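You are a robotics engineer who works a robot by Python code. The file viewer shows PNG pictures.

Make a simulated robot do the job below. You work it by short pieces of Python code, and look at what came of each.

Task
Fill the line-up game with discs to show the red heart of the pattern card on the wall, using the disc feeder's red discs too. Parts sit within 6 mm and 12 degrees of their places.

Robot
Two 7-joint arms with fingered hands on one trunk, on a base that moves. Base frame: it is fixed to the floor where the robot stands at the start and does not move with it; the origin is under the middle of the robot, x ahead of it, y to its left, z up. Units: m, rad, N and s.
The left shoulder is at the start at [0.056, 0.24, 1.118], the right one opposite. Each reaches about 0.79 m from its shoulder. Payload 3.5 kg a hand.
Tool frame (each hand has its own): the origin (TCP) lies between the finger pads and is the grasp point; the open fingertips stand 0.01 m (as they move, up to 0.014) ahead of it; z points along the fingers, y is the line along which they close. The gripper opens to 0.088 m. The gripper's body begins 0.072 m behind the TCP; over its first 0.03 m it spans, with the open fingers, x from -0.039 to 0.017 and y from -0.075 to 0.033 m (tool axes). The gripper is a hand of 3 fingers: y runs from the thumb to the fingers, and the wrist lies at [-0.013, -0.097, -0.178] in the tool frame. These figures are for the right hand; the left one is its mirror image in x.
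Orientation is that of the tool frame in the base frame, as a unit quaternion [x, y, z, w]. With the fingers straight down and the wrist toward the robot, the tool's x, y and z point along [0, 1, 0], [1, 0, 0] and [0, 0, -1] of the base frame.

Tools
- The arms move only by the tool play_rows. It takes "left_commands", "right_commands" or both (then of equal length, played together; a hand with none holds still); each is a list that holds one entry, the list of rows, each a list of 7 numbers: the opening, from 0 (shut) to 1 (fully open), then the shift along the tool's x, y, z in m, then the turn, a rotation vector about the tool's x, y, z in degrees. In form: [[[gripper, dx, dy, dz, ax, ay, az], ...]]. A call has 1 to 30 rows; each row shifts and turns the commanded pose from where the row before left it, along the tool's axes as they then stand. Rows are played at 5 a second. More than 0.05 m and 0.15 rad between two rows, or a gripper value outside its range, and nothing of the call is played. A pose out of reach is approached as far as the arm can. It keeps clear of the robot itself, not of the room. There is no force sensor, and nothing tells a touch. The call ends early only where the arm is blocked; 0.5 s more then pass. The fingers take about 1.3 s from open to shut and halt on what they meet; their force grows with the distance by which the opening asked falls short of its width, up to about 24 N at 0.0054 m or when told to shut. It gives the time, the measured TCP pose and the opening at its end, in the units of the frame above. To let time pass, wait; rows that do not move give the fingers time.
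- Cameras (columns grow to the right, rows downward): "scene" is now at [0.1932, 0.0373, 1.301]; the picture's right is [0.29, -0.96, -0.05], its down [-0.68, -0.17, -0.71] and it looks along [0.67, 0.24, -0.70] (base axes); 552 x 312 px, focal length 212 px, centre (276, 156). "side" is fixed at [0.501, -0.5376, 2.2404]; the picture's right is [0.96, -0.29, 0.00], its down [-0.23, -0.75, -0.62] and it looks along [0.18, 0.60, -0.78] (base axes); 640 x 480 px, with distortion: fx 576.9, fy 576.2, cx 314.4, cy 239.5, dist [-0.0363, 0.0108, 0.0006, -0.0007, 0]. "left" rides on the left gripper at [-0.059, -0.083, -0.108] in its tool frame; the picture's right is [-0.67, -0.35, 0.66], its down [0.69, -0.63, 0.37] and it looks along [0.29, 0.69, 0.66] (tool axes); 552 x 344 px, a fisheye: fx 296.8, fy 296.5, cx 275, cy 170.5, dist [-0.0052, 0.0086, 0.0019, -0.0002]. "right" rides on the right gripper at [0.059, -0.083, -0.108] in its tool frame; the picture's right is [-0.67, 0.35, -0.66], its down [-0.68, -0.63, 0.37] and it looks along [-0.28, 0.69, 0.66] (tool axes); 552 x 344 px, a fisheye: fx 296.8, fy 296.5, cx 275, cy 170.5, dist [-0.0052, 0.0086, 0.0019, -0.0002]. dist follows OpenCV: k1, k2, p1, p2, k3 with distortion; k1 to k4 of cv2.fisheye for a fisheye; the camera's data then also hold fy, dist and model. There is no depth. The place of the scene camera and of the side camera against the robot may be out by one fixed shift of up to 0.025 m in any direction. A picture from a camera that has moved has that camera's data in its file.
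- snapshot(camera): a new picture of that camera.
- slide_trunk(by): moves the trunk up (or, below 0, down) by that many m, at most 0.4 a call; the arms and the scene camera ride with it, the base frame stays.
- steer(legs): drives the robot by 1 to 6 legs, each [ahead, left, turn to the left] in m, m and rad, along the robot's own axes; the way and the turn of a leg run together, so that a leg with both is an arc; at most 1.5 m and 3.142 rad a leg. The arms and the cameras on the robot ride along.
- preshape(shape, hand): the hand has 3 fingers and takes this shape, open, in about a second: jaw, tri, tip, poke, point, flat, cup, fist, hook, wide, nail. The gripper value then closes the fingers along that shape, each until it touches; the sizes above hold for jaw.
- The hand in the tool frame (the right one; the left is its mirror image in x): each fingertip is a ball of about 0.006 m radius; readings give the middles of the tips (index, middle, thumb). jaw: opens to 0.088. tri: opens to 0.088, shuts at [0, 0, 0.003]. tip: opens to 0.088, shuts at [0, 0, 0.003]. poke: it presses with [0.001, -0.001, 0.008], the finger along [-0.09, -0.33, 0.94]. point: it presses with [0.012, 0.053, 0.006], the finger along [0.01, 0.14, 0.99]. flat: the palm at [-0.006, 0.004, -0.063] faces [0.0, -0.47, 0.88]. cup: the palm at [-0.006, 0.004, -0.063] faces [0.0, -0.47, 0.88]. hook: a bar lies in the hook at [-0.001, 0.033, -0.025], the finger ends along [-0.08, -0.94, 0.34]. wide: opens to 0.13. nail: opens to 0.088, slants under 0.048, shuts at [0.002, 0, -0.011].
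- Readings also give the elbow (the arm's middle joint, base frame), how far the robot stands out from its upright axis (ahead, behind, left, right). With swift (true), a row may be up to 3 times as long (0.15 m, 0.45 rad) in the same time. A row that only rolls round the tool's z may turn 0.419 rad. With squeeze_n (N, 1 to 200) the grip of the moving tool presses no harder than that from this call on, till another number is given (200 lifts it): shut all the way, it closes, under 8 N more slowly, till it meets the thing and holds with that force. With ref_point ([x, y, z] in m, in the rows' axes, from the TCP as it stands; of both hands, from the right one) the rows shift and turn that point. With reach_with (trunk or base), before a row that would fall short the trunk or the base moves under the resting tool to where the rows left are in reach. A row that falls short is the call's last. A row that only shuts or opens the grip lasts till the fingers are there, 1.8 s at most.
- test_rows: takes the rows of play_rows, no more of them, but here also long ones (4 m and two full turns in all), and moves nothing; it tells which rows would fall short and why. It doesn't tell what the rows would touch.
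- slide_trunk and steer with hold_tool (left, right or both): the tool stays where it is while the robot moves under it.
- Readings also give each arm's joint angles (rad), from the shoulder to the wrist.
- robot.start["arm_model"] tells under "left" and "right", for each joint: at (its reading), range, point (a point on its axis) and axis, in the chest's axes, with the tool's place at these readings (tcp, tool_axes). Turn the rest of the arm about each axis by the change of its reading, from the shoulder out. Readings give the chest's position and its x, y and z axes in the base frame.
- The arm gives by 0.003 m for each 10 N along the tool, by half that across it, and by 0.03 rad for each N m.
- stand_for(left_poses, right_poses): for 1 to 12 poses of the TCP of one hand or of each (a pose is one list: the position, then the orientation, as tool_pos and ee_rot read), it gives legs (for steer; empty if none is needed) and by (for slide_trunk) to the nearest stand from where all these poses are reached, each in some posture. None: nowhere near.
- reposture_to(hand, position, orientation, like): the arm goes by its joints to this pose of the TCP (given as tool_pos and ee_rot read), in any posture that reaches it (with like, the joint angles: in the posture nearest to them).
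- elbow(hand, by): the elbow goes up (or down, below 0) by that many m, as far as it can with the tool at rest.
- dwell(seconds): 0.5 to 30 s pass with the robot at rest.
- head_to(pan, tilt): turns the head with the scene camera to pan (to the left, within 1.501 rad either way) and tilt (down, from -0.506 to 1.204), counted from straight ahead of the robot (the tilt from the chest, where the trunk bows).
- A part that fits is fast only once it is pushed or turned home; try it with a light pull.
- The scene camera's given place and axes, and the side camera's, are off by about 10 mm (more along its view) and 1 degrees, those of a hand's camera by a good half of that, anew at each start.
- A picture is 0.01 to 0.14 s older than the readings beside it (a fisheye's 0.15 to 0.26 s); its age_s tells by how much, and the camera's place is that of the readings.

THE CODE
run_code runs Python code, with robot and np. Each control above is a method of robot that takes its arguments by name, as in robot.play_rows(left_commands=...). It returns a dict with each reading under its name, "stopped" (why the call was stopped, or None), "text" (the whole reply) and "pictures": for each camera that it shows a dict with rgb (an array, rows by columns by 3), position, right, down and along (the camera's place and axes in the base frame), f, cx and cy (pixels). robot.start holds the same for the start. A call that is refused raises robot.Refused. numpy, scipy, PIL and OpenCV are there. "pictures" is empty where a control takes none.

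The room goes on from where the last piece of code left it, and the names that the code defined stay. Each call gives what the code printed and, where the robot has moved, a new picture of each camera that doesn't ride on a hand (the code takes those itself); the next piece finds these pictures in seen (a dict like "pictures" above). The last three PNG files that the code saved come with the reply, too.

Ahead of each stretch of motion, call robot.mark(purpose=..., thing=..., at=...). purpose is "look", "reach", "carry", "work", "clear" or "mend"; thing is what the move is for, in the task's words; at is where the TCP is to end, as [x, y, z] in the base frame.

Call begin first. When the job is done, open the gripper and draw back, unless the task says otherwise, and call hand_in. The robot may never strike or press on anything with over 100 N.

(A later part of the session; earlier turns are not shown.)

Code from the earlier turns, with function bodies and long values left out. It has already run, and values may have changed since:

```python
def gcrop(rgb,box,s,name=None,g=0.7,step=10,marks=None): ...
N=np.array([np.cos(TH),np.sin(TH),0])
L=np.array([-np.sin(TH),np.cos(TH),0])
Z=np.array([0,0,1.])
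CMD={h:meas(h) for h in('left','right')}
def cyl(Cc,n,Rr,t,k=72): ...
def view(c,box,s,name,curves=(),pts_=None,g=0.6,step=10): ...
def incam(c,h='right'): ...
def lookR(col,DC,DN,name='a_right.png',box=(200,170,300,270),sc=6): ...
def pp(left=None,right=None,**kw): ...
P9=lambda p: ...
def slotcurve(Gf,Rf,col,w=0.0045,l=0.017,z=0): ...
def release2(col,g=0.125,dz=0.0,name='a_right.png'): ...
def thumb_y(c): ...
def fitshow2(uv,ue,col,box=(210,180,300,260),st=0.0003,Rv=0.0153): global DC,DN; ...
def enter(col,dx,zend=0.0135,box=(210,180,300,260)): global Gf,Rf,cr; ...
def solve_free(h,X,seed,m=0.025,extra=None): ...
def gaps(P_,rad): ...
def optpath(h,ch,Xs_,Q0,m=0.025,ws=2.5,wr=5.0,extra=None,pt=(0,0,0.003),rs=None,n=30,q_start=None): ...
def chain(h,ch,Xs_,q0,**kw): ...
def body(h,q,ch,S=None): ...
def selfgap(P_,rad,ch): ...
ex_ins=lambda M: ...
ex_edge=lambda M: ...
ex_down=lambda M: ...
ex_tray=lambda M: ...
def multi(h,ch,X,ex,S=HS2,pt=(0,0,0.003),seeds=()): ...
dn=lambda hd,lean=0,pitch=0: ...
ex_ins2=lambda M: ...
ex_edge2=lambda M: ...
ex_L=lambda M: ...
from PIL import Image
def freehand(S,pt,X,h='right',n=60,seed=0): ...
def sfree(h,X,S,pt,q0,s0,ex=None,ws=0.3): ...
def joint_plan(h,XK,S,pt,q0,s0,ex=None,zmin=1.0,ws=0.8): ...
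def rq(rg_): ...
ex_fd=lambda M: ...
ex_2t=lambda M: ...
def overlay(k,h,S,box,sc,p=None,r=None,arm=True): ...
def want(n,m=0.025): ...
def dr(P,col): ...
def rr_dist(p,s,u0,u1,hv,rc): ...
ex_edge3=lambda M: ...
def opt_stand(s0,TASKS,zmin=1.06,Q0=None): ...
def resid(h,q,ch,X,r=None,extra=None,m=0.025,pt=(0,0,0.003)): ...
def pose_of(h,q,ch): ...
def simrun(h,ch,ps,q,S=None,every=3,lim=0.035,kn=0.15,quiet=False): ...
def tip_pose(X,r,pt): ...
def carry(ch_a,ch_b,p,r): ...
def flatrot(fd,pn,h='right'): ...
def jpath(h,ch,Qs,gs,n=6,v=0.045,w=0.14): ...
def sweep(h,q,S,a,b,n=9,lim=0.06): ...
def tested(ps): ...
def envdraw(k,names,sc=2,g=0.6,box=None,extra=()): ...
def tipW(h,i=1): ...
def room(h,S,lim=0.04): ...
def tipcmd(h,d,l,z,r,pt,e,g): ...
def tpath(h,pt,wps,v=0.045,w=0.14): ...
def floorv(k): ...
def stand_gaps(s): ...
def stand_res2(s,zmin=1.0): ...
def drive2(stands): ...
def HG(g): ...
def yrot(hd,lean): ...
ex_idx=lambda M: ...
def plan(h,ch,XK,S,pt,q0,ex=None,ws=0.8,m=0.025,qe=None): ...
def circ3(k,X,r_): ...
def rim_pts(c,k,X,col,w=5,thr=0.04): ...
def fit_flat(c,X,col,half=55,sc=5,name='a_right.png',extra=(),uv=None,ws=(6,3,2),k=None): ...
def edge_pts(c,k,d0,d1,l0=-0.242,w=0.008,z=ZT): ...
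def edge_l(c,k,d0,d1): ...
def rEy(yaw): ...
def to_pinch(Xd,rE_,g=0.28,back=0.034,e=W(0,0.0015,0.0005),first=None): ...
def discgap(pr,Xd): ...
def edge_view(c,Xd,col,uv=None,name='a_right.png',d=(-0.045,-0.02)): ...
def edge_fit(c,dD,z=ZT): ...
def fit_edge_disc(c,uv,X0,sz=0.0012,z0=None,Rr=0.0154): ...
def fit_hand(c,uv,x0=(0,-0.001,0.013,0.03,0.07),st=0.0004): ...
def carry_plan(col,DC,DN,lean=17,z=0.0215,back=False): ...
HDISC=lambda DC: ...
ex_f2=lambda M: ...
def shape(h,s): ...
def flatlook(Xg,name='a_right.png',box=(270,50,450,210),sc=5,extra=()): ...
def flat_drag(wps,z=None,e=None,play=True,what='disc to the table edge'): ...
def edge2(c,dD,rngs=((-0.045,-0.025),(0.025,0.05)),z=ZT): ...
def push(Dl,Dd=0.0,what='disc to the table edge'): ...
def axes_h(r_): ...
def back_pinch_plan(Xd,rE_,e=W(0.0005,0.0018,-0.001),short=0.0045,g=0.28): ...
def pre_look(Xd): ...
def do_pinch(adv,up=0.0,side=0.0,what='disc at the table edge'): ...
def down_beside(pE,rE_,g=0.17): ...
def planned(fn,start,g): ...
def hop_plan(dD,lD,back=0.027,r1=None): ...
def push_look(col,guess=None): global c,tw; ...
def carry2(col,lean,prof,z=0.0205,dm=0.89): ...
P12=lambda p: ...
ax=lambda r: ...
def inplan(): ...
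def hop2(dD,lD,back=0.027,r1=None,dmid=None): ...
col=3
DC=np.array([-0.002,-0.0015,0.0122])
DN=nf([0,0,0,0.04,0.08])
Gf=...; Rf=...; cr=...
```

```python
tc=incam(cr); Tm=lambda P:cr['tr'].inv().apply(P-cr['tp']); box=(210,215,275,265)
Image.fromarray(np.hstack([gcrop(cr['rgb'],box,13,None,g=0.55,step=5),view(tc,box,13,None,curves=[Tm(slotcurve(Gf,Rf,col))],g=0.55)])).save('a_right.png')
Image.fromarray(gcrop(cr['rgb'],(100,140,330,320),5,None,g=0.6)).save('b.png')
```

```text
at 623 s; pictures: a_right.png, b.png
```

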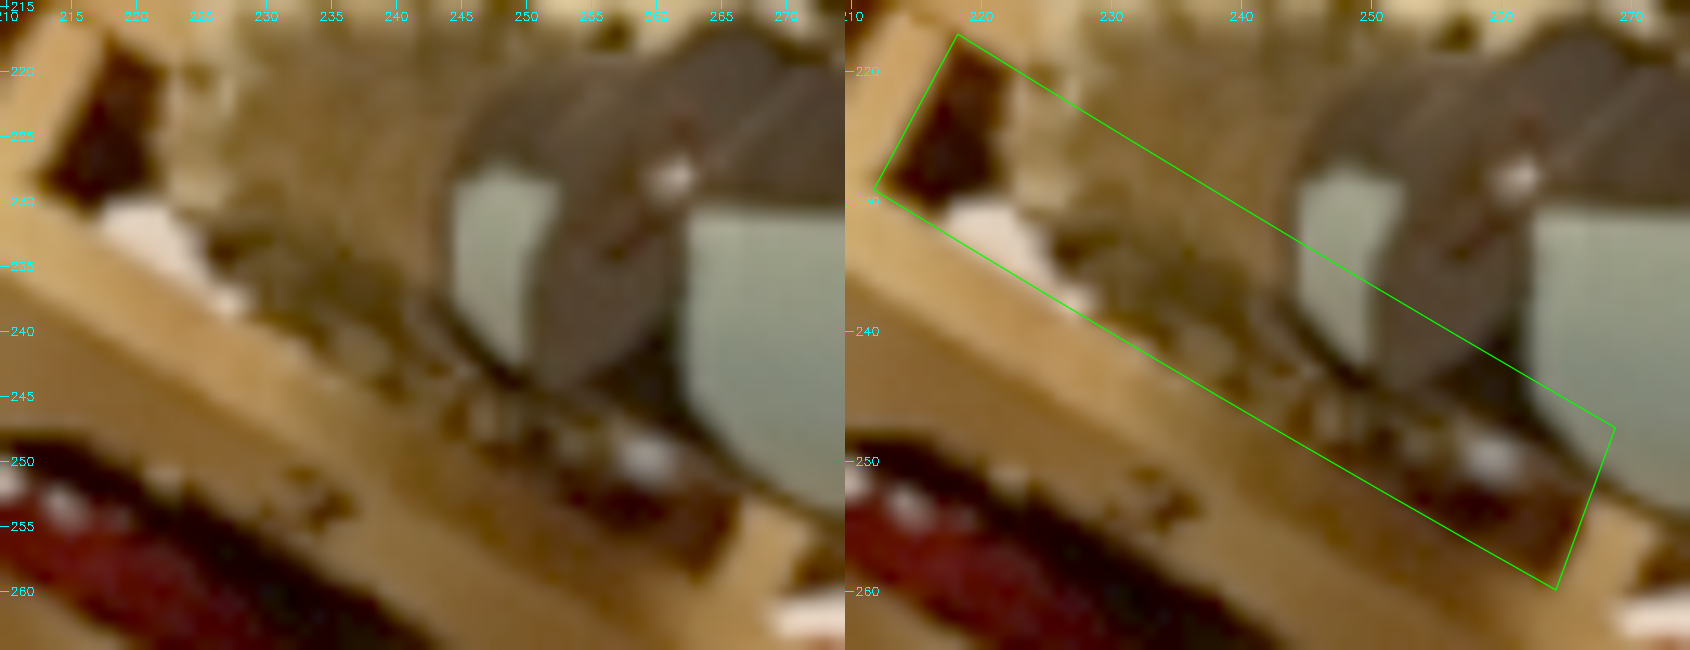

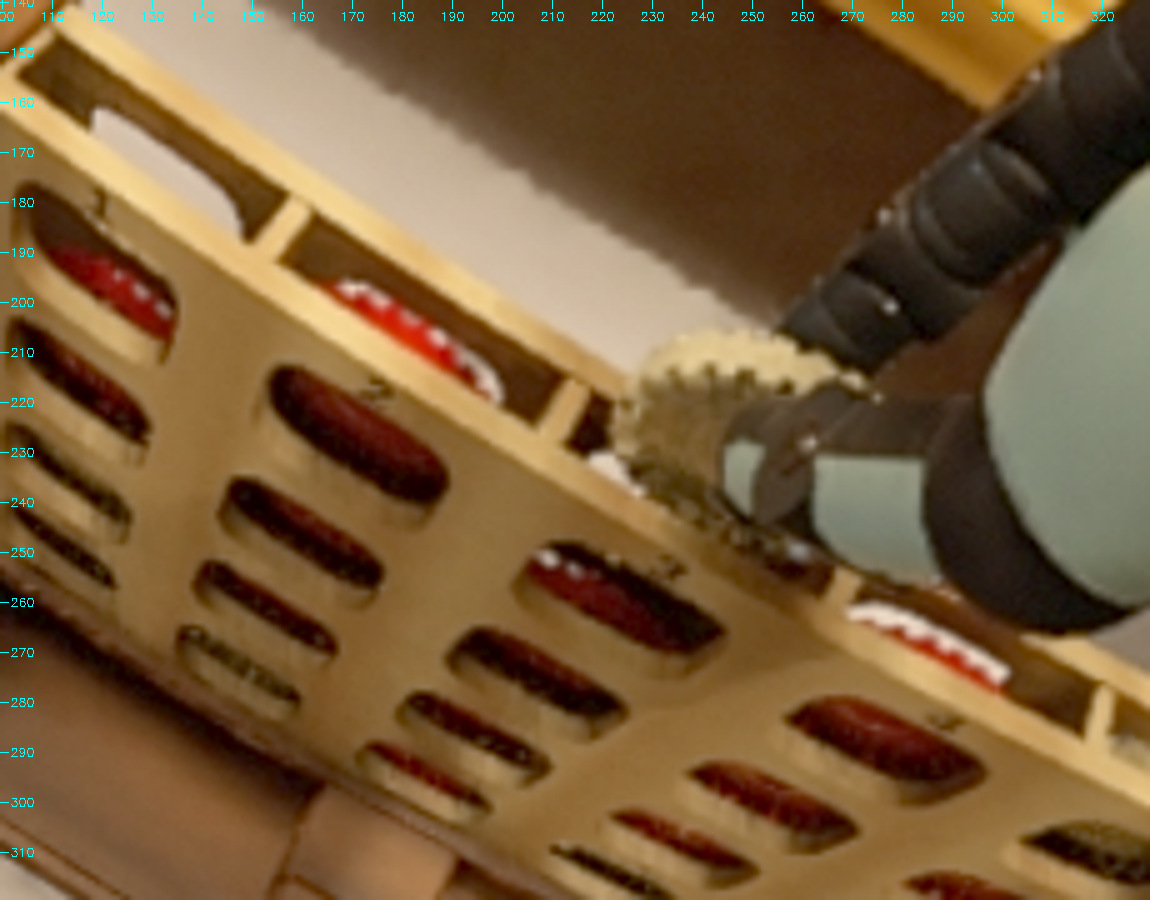

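```python
p0,r0=CMD['right']; q=p0+0.001*N+0.0018*Z; cp=cr
robot.mark(purpose='mend',thing='cream disc into column 3',at=[float(a) for a in q])
pp(right=[(q,r0,0.0)]*3)
cr,Gf,Rf,p=lookR(col,DC,DN,name=None); print(cr['tips'][[0,2]].tolist(),thumb_y(cr)); box=(212,200,282,265)
Image.fromarray(np.hstack([gcrop(c['rgb'],box,12,None,g=0.5,step=5) for c in(cp,cr)])).save('a_right.png')
```

```text
right n 3 t 624.2 dlz [ 0.8567 -0.0827  0.9503] err mm [-1.1  2.3 -1. ] deg [-0.18  0.04 -0.09] open 0.0035 j [ 0.83  1.36 -0.55  1.88  1.27 -1.61  2.01]
game fit: off mm [-0.3  0.5  0.2] rot deg [ 0.02  0.   -0.09] n 268 rms 0.35
disc vs mouth mm [ 0.8  0.9 13.1] yaw,tilt deg [1.3 2.3]
[[0.0006, 0.0075, 0.0041], [-0.0001, -0.0086, 0.0014]] -0.008965805535841025
at 625 s; pictures: scene, side, a_right.png
```

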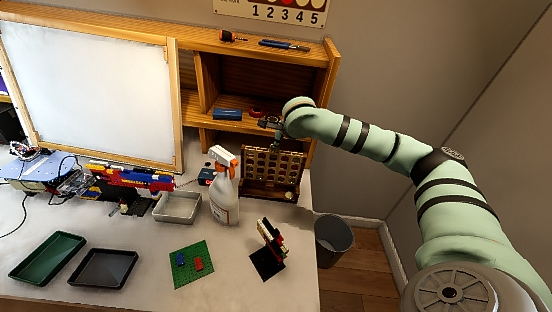

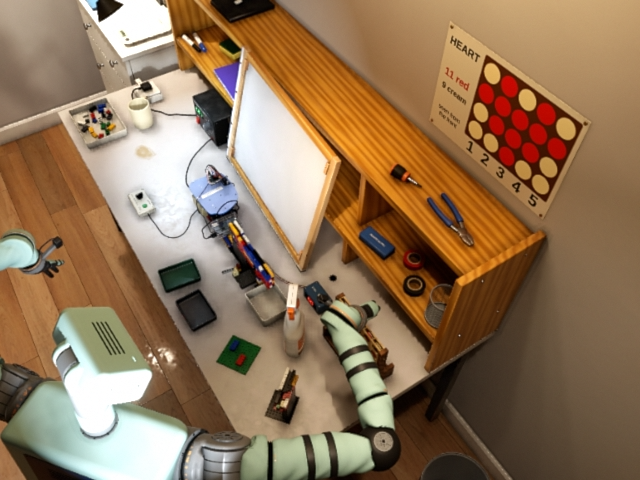

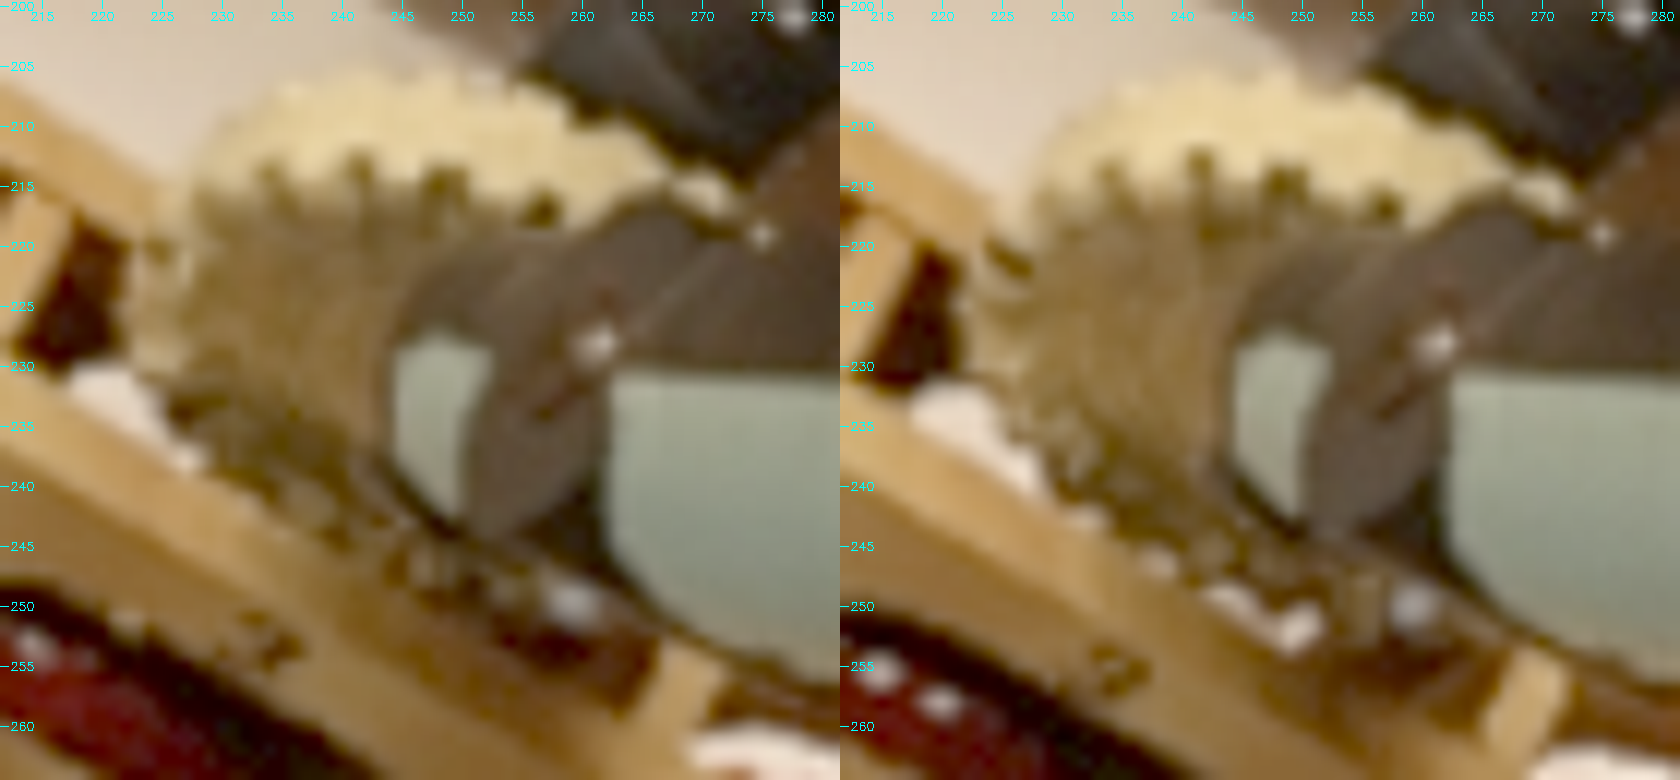

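```python
p0,r0=CMD['right']; q=p0+0.0011*N-0.0003*L; cp=cr
robot.mark(purpose='mend',thing='cream disc into column 3',at=[float(a) for a in q])
pp(right=[(q,r0,0.0)]*3)
cr,Gf,Rf,p=lookR(col,DC,DN,name=None); print(cr['tips'][[0,2]].tolist(),thumb_y(cr)); box=(212,200,282,265)
Image.fromarray(np.hstack([gcrop(c['rgb'],box,12,None,g=0.5,step=5) for c in(cp,cr)])).save('a_right.png')
```

```text
right n 3 t 625.4 dlz [ 0.8577 -0.0819  0.9495] err mm [-1.2  3.5 -1.8] deg [-0.18  0.04 -0.09] open 0.0042 j [ 0.83  1.36 -0.55  1.88  1.27 -1.61  2.  ]
game fit: off mm [-0.1  1.5 -1.1] rot deg [ 0.03  0.   -0.08] n 274 rms 0.34
disc vs mouth mm [ 1.6  0.7 13.6] yaw,tilt deg [1.3 2.3]
[[0.0008, 0.0072, 0.0033], [-0.0001, -0.0086, 0.0014]] -0.009098752851711025
at 626 s; pictures: scene, side, a_right.png
```

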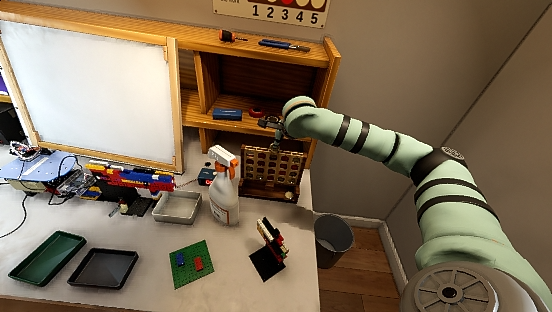

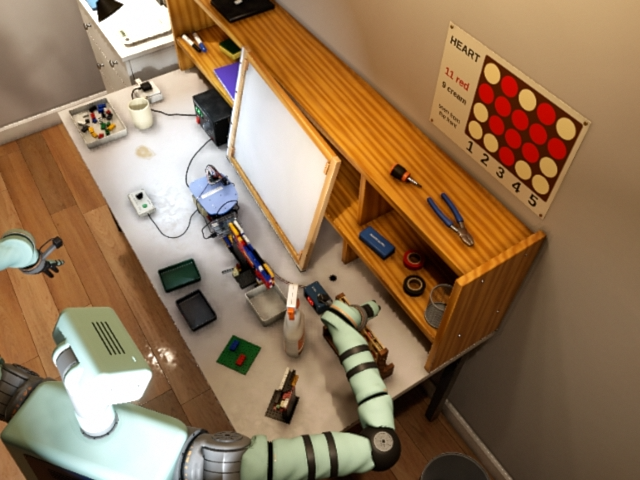

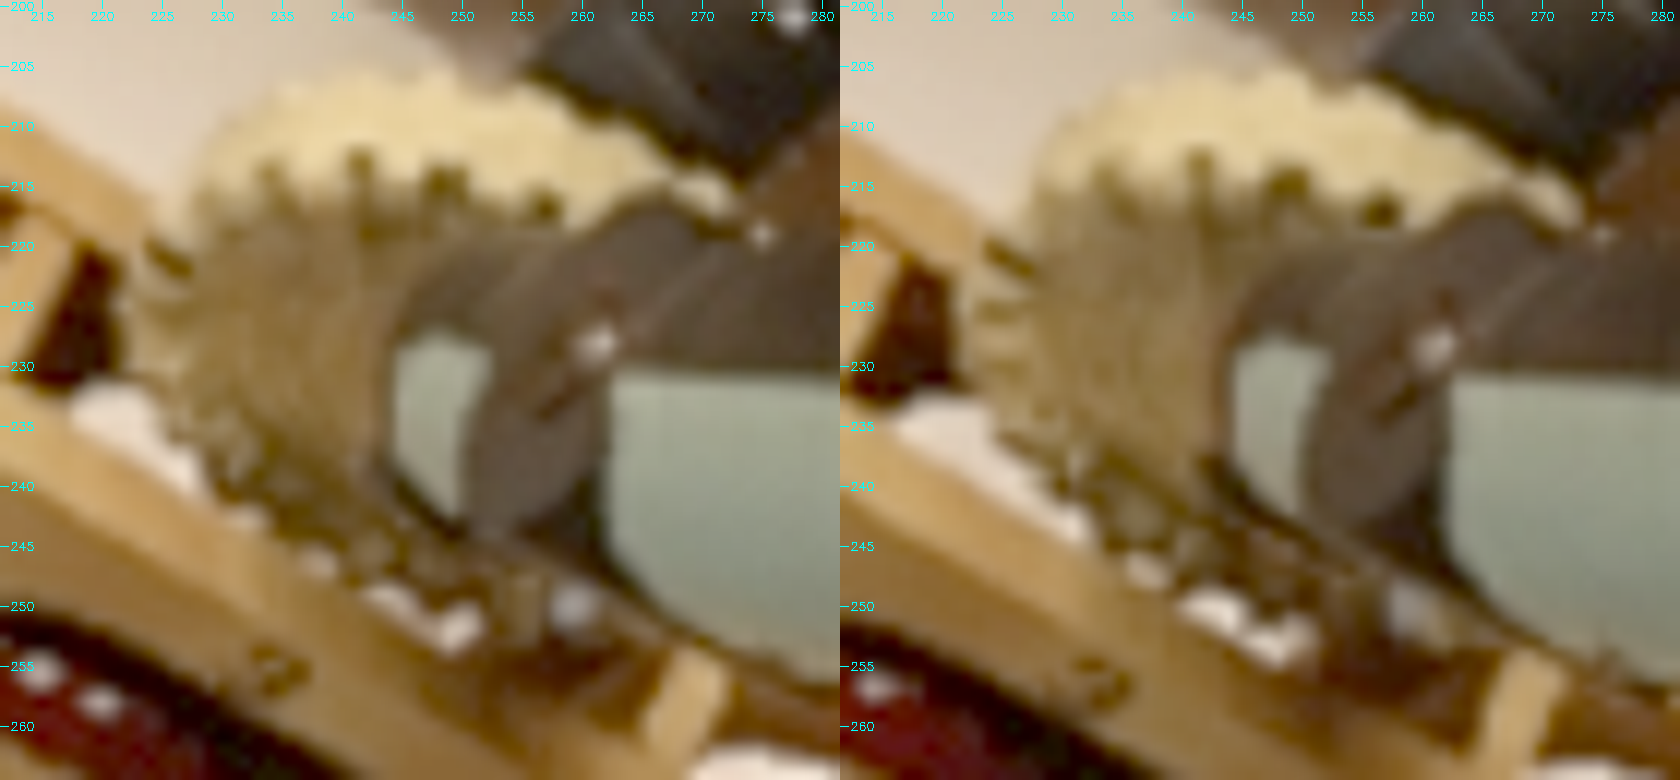

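```python
P12=lambda p,o=(212,200):(np.array(p,float)-[840,0])/12+np.array(o)-0.5
DC_c0,DN_c0=DC.copy(),DN.copy()
fitshow2(P12([(962,340),(975,265),(1025,195),(1050,130),(1110,90),(1200,72),(1290,72),(1380,88),(1470,130),(1570,190),(975,400),(1010,455),(1065,503),(1110,545),(1175,590),(1255,620),(1340,645)]),P12([(1060,200),(1150,172),(1245,168),(1335,188),(1420,218)]),col)
tc=incam(cr); box=(210,215,275,265)
Image.fromarray(np.hstack([gcrop(cr['rgb'],box,13,None,g=0.55,step=5),view(tc,box,13,None,curves=[Tm(slotcurve(Gf,Rf,col))]+list(cyl(DC,DN,0.0153,0.0062)),g=0.55)])).save('b.png')
```

```text
thumb y -9.1 mid -1.6
0.0156 [-2.8 -2.5 11.9] [0.03  0.992 0.121] 4.7 [ 0.1  0.2 -0.9  0.2  0.1 -0.2 -0.1  0.1 -0.4 -0.2  0.4  0.2 -0.5 -0.1  0.2 -0.2 -0.   0.2  0.1  0.4  0.4  0.5  0.1]
disc vs mouth mm [ 0.2 -0.  14.7] yaw,tilt deg [ 0.2 -2.2]
lowest points [array([ 2.7, -0.3, -1. ]), array([-3.5, -0.3, -0.7])]
0.0153 [-2.4 -2.7 11.8] [0.025 0.991 0.135] 4.3 [ 0.2  0.2 -0.8  0.3  0.2 -0.2 -0.1  0.1 -0.4 -0.   0.4  0.2 -0.5 -0.2  0.2 -0.1  0.1  0.2  0.1  0.3  0.3  0.4  0. ]
disc vs mouth mm [ 0.   0.3 15. ] yaw,tilt deg [ 0.1 -3.1]
lowest points [array([ 2.3, -0. , -0.8]), array([-3.9, -0. , -0.4])]
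tips in game [[9.3, 0.8, 24.7], [-6.6, 0.4, 25.1]]
at 626 s; pictures: a_right.png, b.png
```

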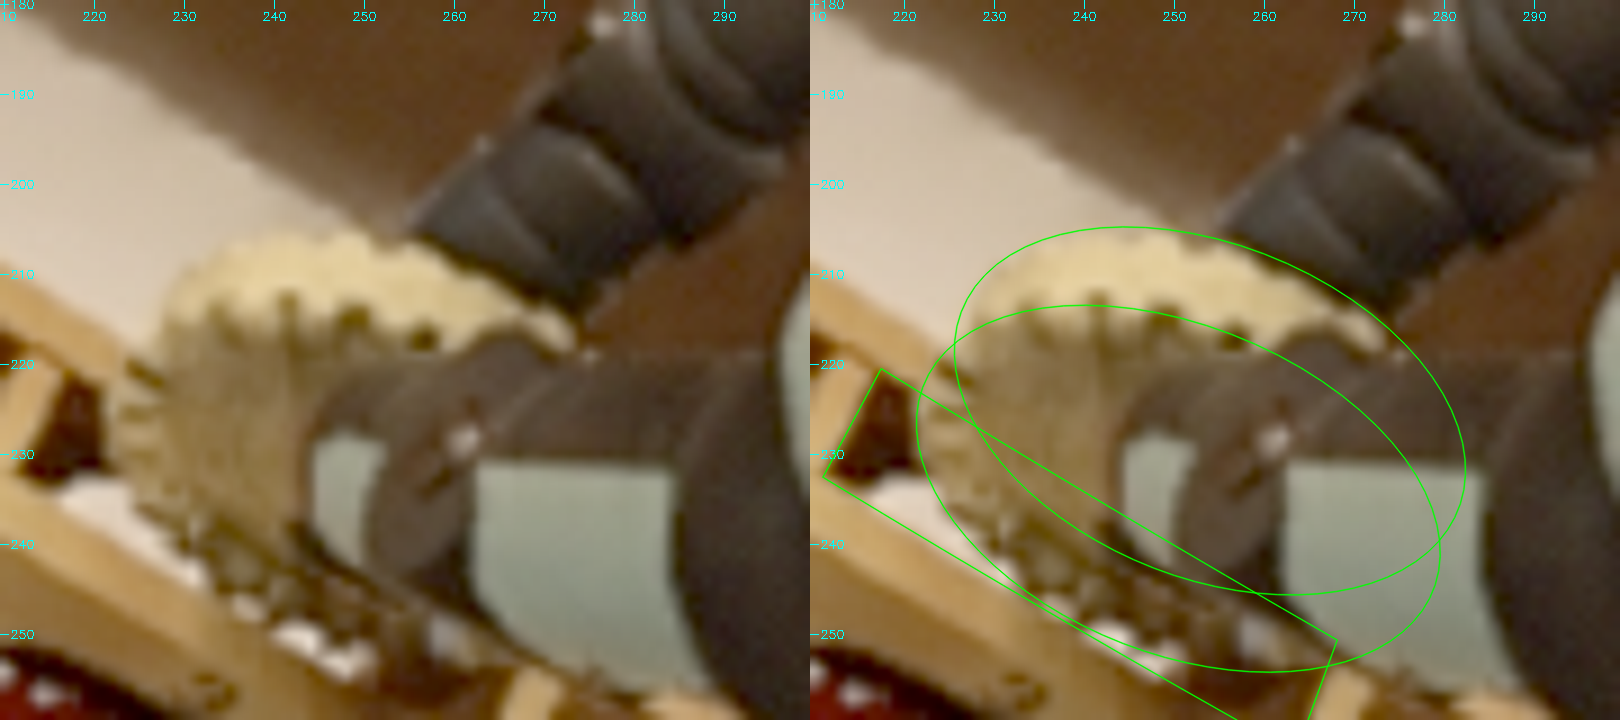

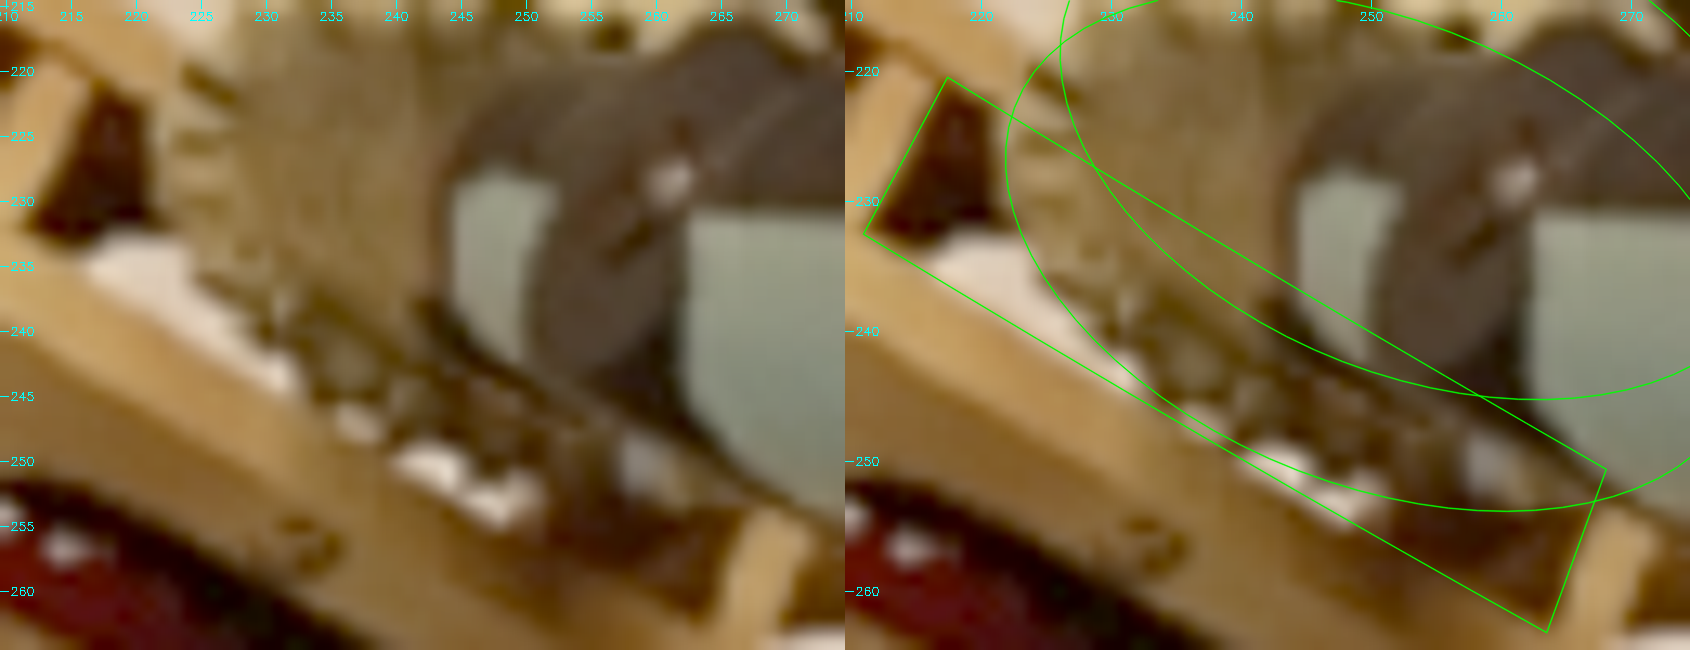

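```python
p0,r0=CMD['right']; q=p0+0.003*Z; cp=cr
robot.mark(purpose='mend',thing='cream disc into column 3',at=[float(a) for a in q])
pp(right=[(q,r0,0.0)]*3)
cr,Gf,Rf,p=lookR(col,DC,DN,name=None); print(cr['tips'][[0,2]].tolist(),thumb_y(cr)); box=(212,200,282,265)
Image.fromarray(np.hstack([gcrop(c['rgb'],box,12,None,g=0.5,step=5) for c in(cp,cr)])).save('a_right.png')
```

```text
right n 3 t 626.5 dlz [ 0.8577 -0.0833  0.9537] err mm [-1.2  2.1 -0.6] deg [-0.18  0.04 -0.09] open 0.0048 j [ 0.83  1.36 -0.55  1.88  1.28 -1.61  2.  ]
game fit: off mm [ 0.1  0.6 -0.2] rot deg [ 0.03  0.   -0.08] n 295 rms 0.33
disc vs mouth mm [-0.2 -0.2 18.3] yaw,tilt deg [ 0.1 -3.1]
[[0.0008, 0.0072, 0.0033], [-0.0001, -0.0086, 0.0014]] -0.00909827637444279
at 627 s; pictures: scene, side, a_right.png
```

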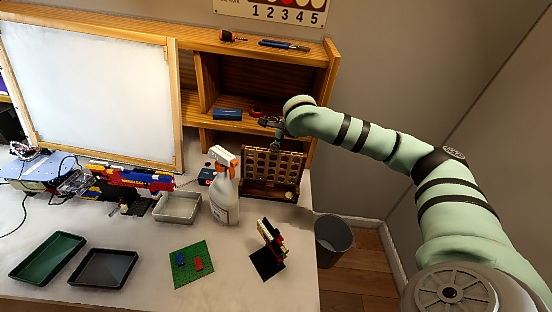

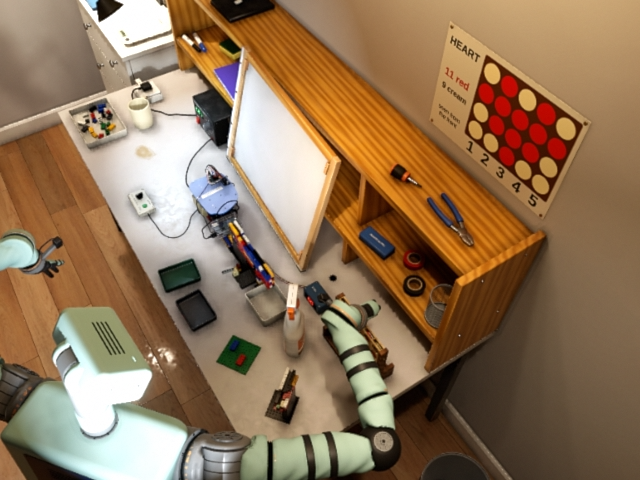

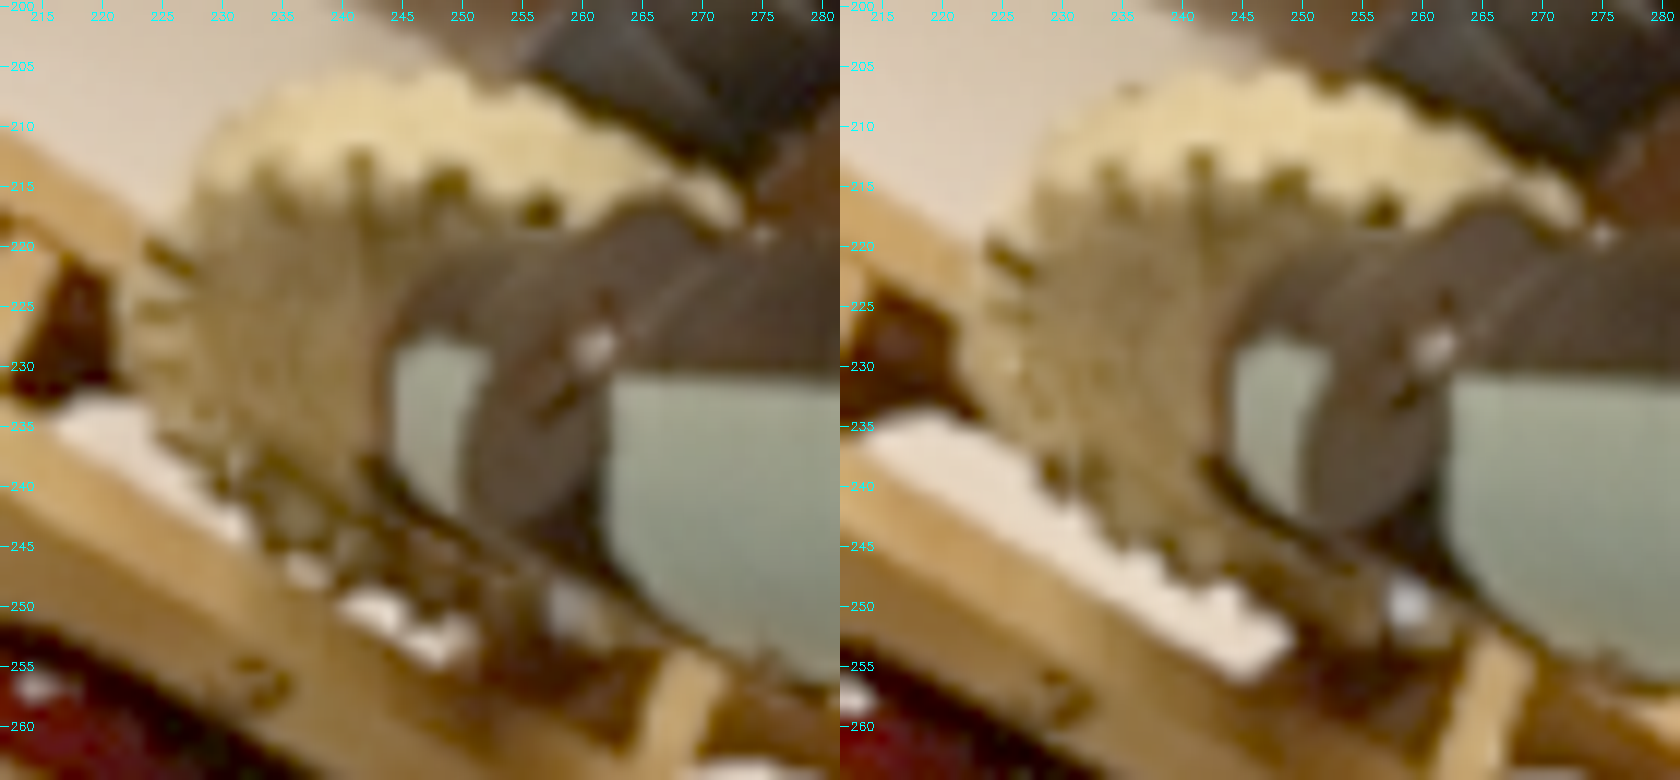

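```python
p=enter(col,0.0015,zend=0.0163)
```

```text
disc vs mouth mm [-0.2 -0.2 18.3] yaw,tilt deg [ 0.1 -3.1]
right n 5 t 628.0 dlz [ 0.8594 -0.0839  0.9513] err mm [-1.   1.2 -1. ] deg [-0.18  0.04 -0.09] open 0.0048 j [ 0.83  1.36 -0.55  1.87  1.27 -1.6   2.  ]
game fit: off mm [ 0.3  0.4 -0.5] rot deg [ 0.04  0.   -0.07] n 294 rms 0.34
disc vs mouth mm [ 1.3 -0.7 16.2] yaw,tilt deg [ 0.  -3.1]
[[0.0008, 0.0072, 0.0033], [-0.0001, -0.0086, 0.0014]] -0.00914022582921665
at 628 s; pictures: scene, side, a_right.png
```

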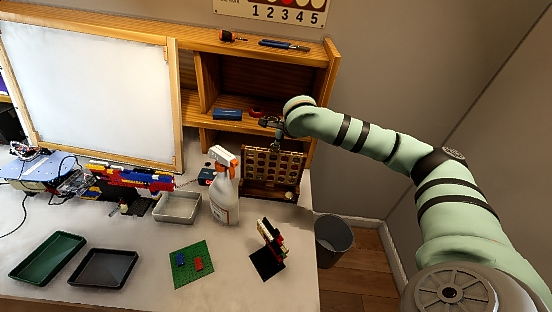

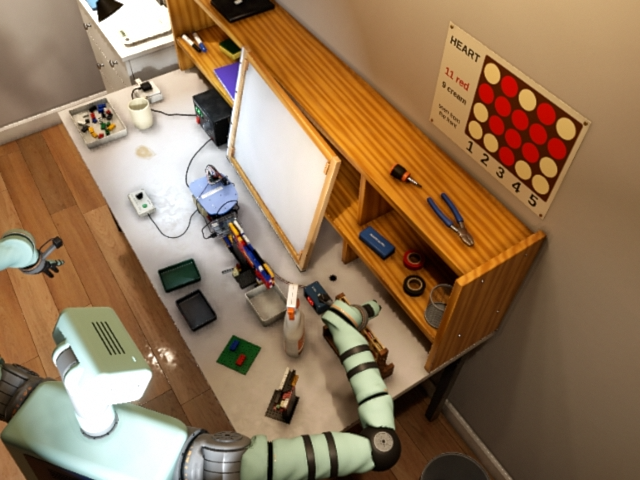

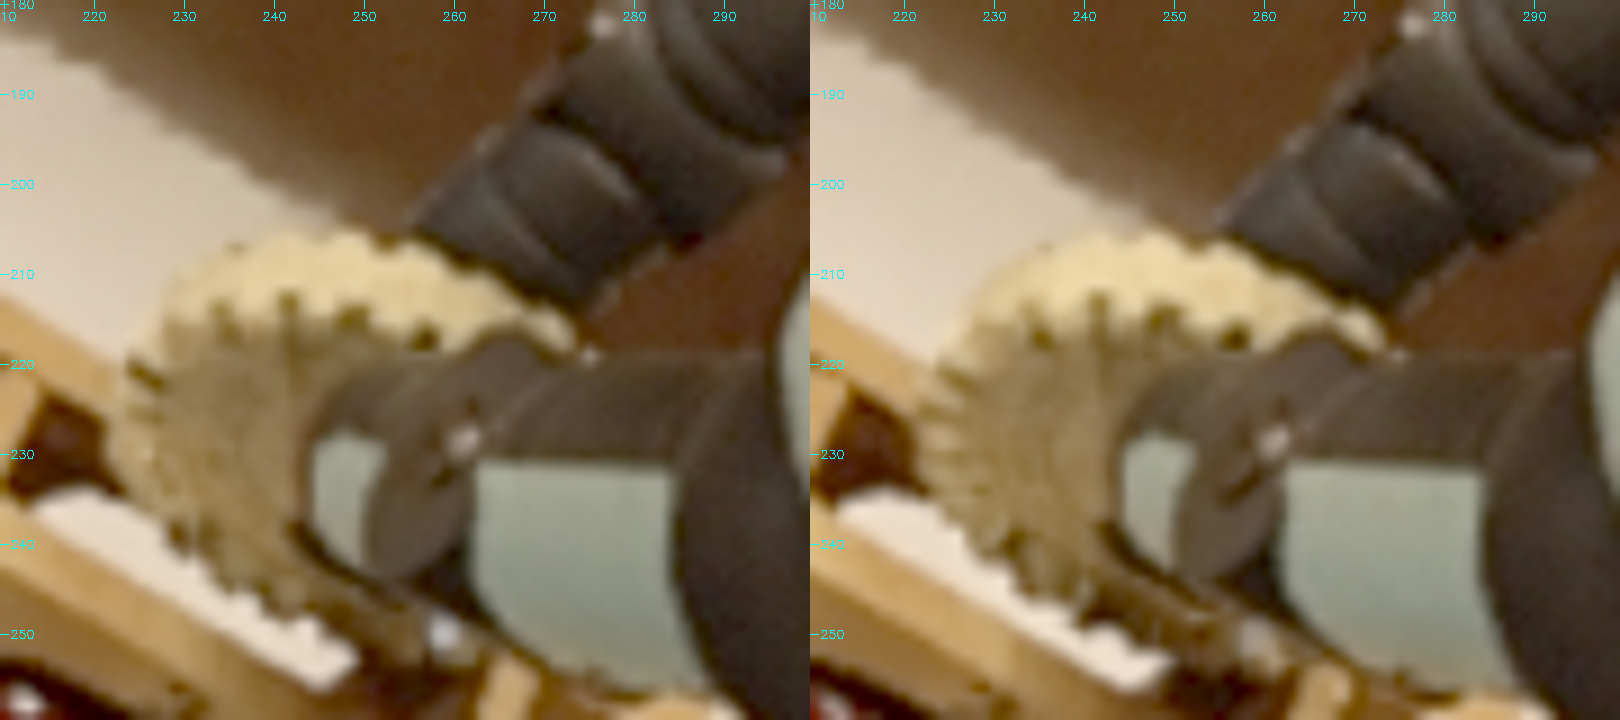

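```python
p=enter(col,0.0,zend=0.0127)
```

```text
disc vs mouth mm [ 1.3 -0.7 16.2] yaw,tilt deg [ 0.  -3.1]
right n 4 t 629.3 dlz [ 0.8604 -0.0837  0.9473] err mm [-0.   1.  -1.6] deg [-0.18  0.04 -0.09] open 0.0048 j [ 0.82  1.35 -0.55  1.87  1.26 -1.6   2.  ]
game fit: off mm [ 0.8  0.1 -0.8] rot deg [ 0.03  0.   -0.07] n 278 rms 0.35
disc vs mouth mm [ 1.8 -0.2 12.4] yaw,tilt deg [ 0.  -3.1]
[[0.0008, 0.0072, 0.0033], [-0.0001, -0.0086, 0.0014]] -0.0091896256684492
at 630 s; pictures: scene, side, a_right.png
```

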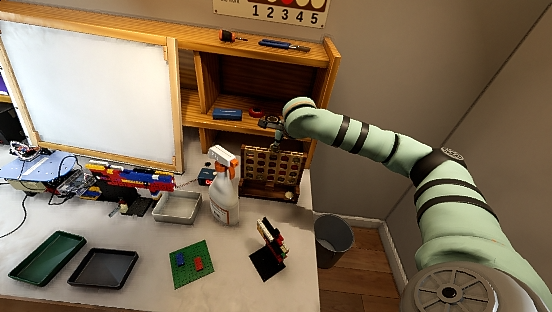

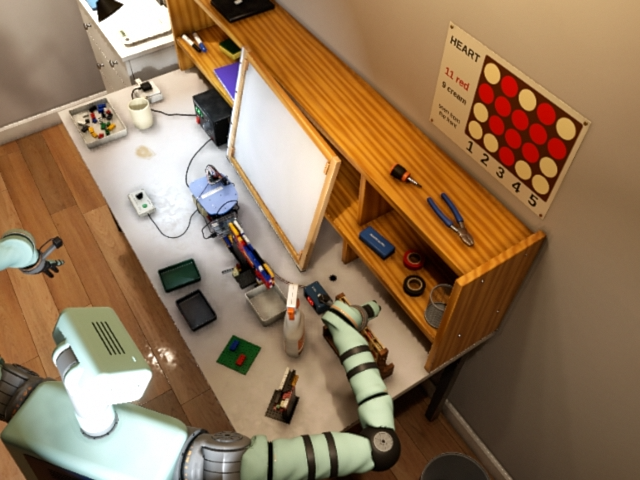

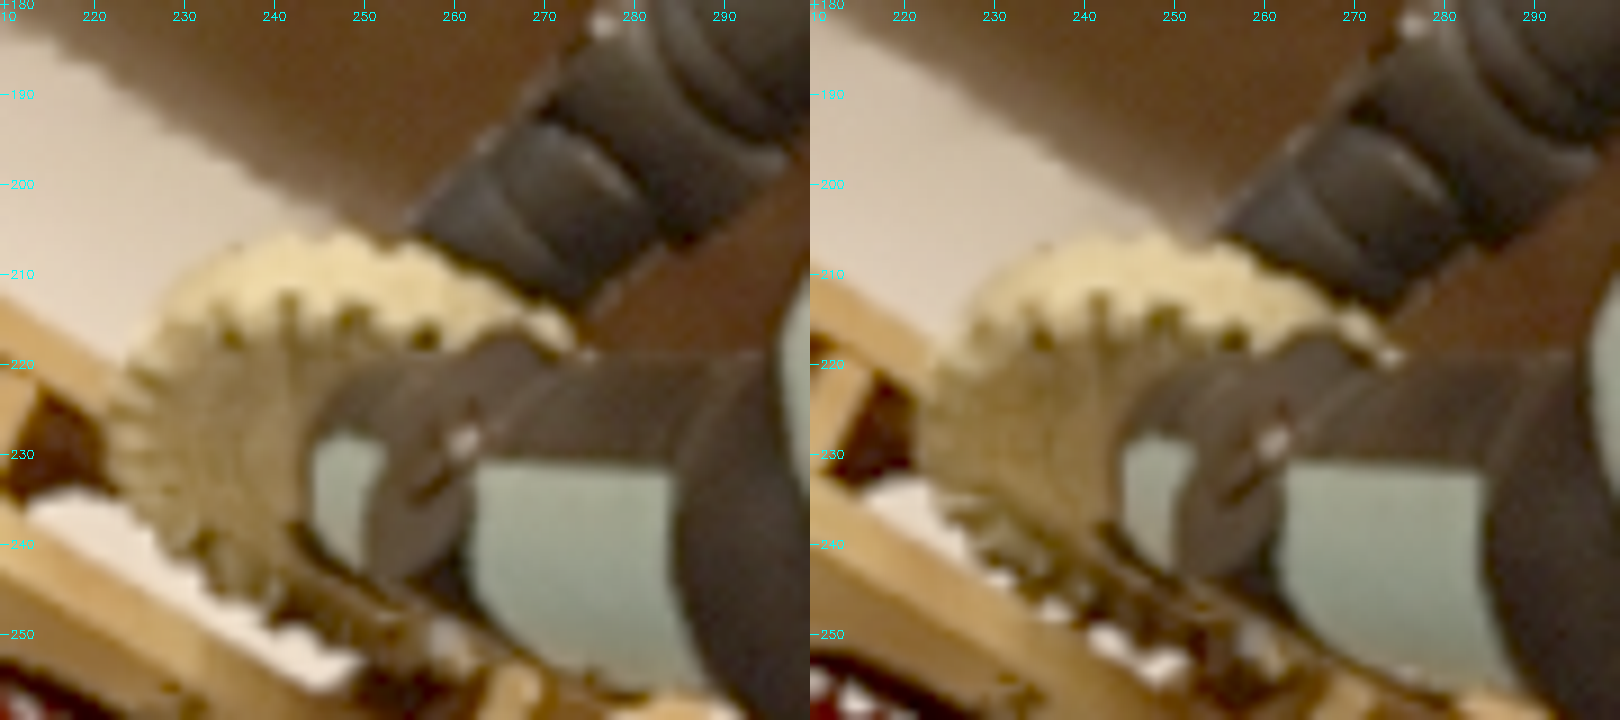

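```python
p=enter(col,-0.0009,zend=0.0068)
```

```text
disc vs mouth mm [ 1.8 -0.2 12.4] yaw,tilt deg [ 0.  -3.1]
right n 5 t 630.8 dlz [ 0.8574 -0.0827  0.9429] err mm [-2.1  1.9 -0.3] deg [-0.18  0.04 -0.09] open 0.0049 j [ 0.82  1.35 -0.56  1.87  1.25 -1.59  2.  ]
game fit: off mm [-1.4  0.6 -0.3] rot deg [ 0.04 -0.   -0.05] n 261 rms 0.34
disc vs mouth mm [1.  0.3 7.5] yaw,tilt deg [ 0.  -3.1]
[[0.0008, 0.0072, 0.0033], [-0.0001, -0.0086, 0.0014]] -0.009246377708978333
at 631 s; pictures: scene, side, a_right.png
```

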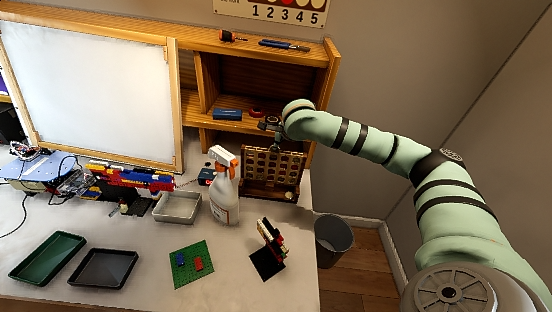

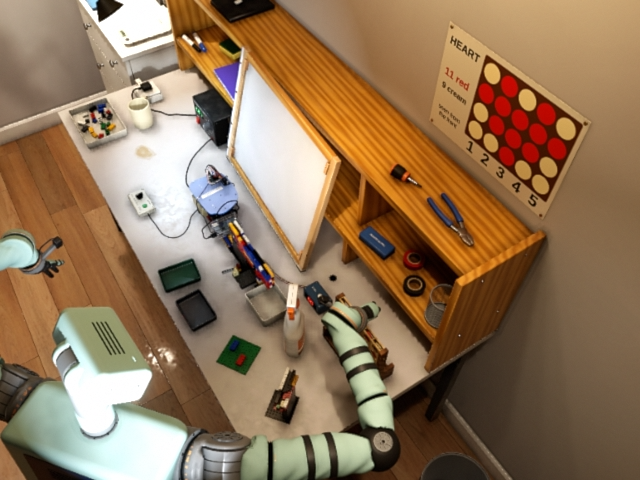

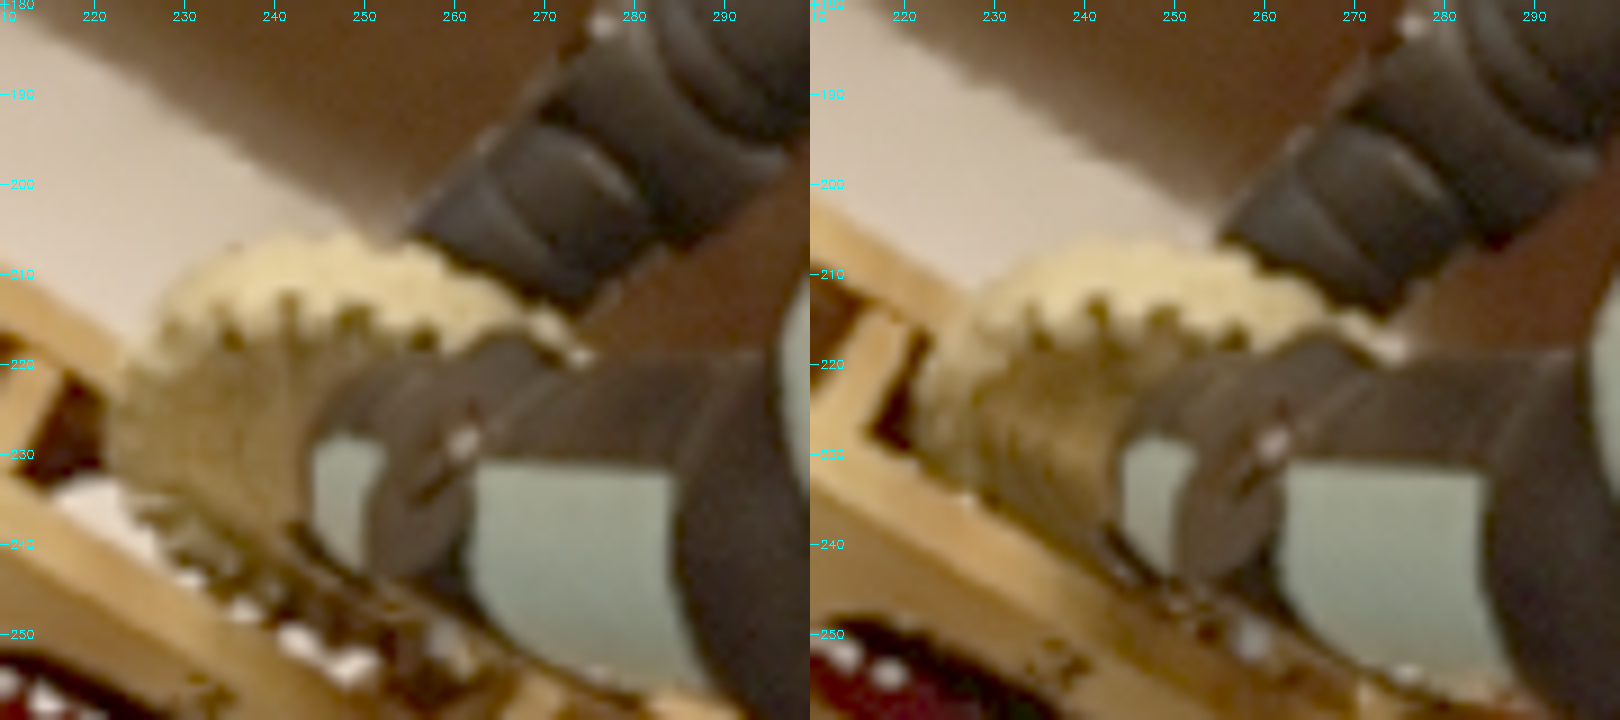

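```python
c=release2(col,g=0.17,dz=0.0015)
```

```text
game fit: off mm [0.1 1.5 0.4] rot deg [ 0.04 -0.   -0.09] n 246 rms 0.37
[[-0.0003, 0.0128, 0.0028], [0.0008, -0.0144, 0.0013]]
at 633 s; pictures: scene, side, a_right.png
```

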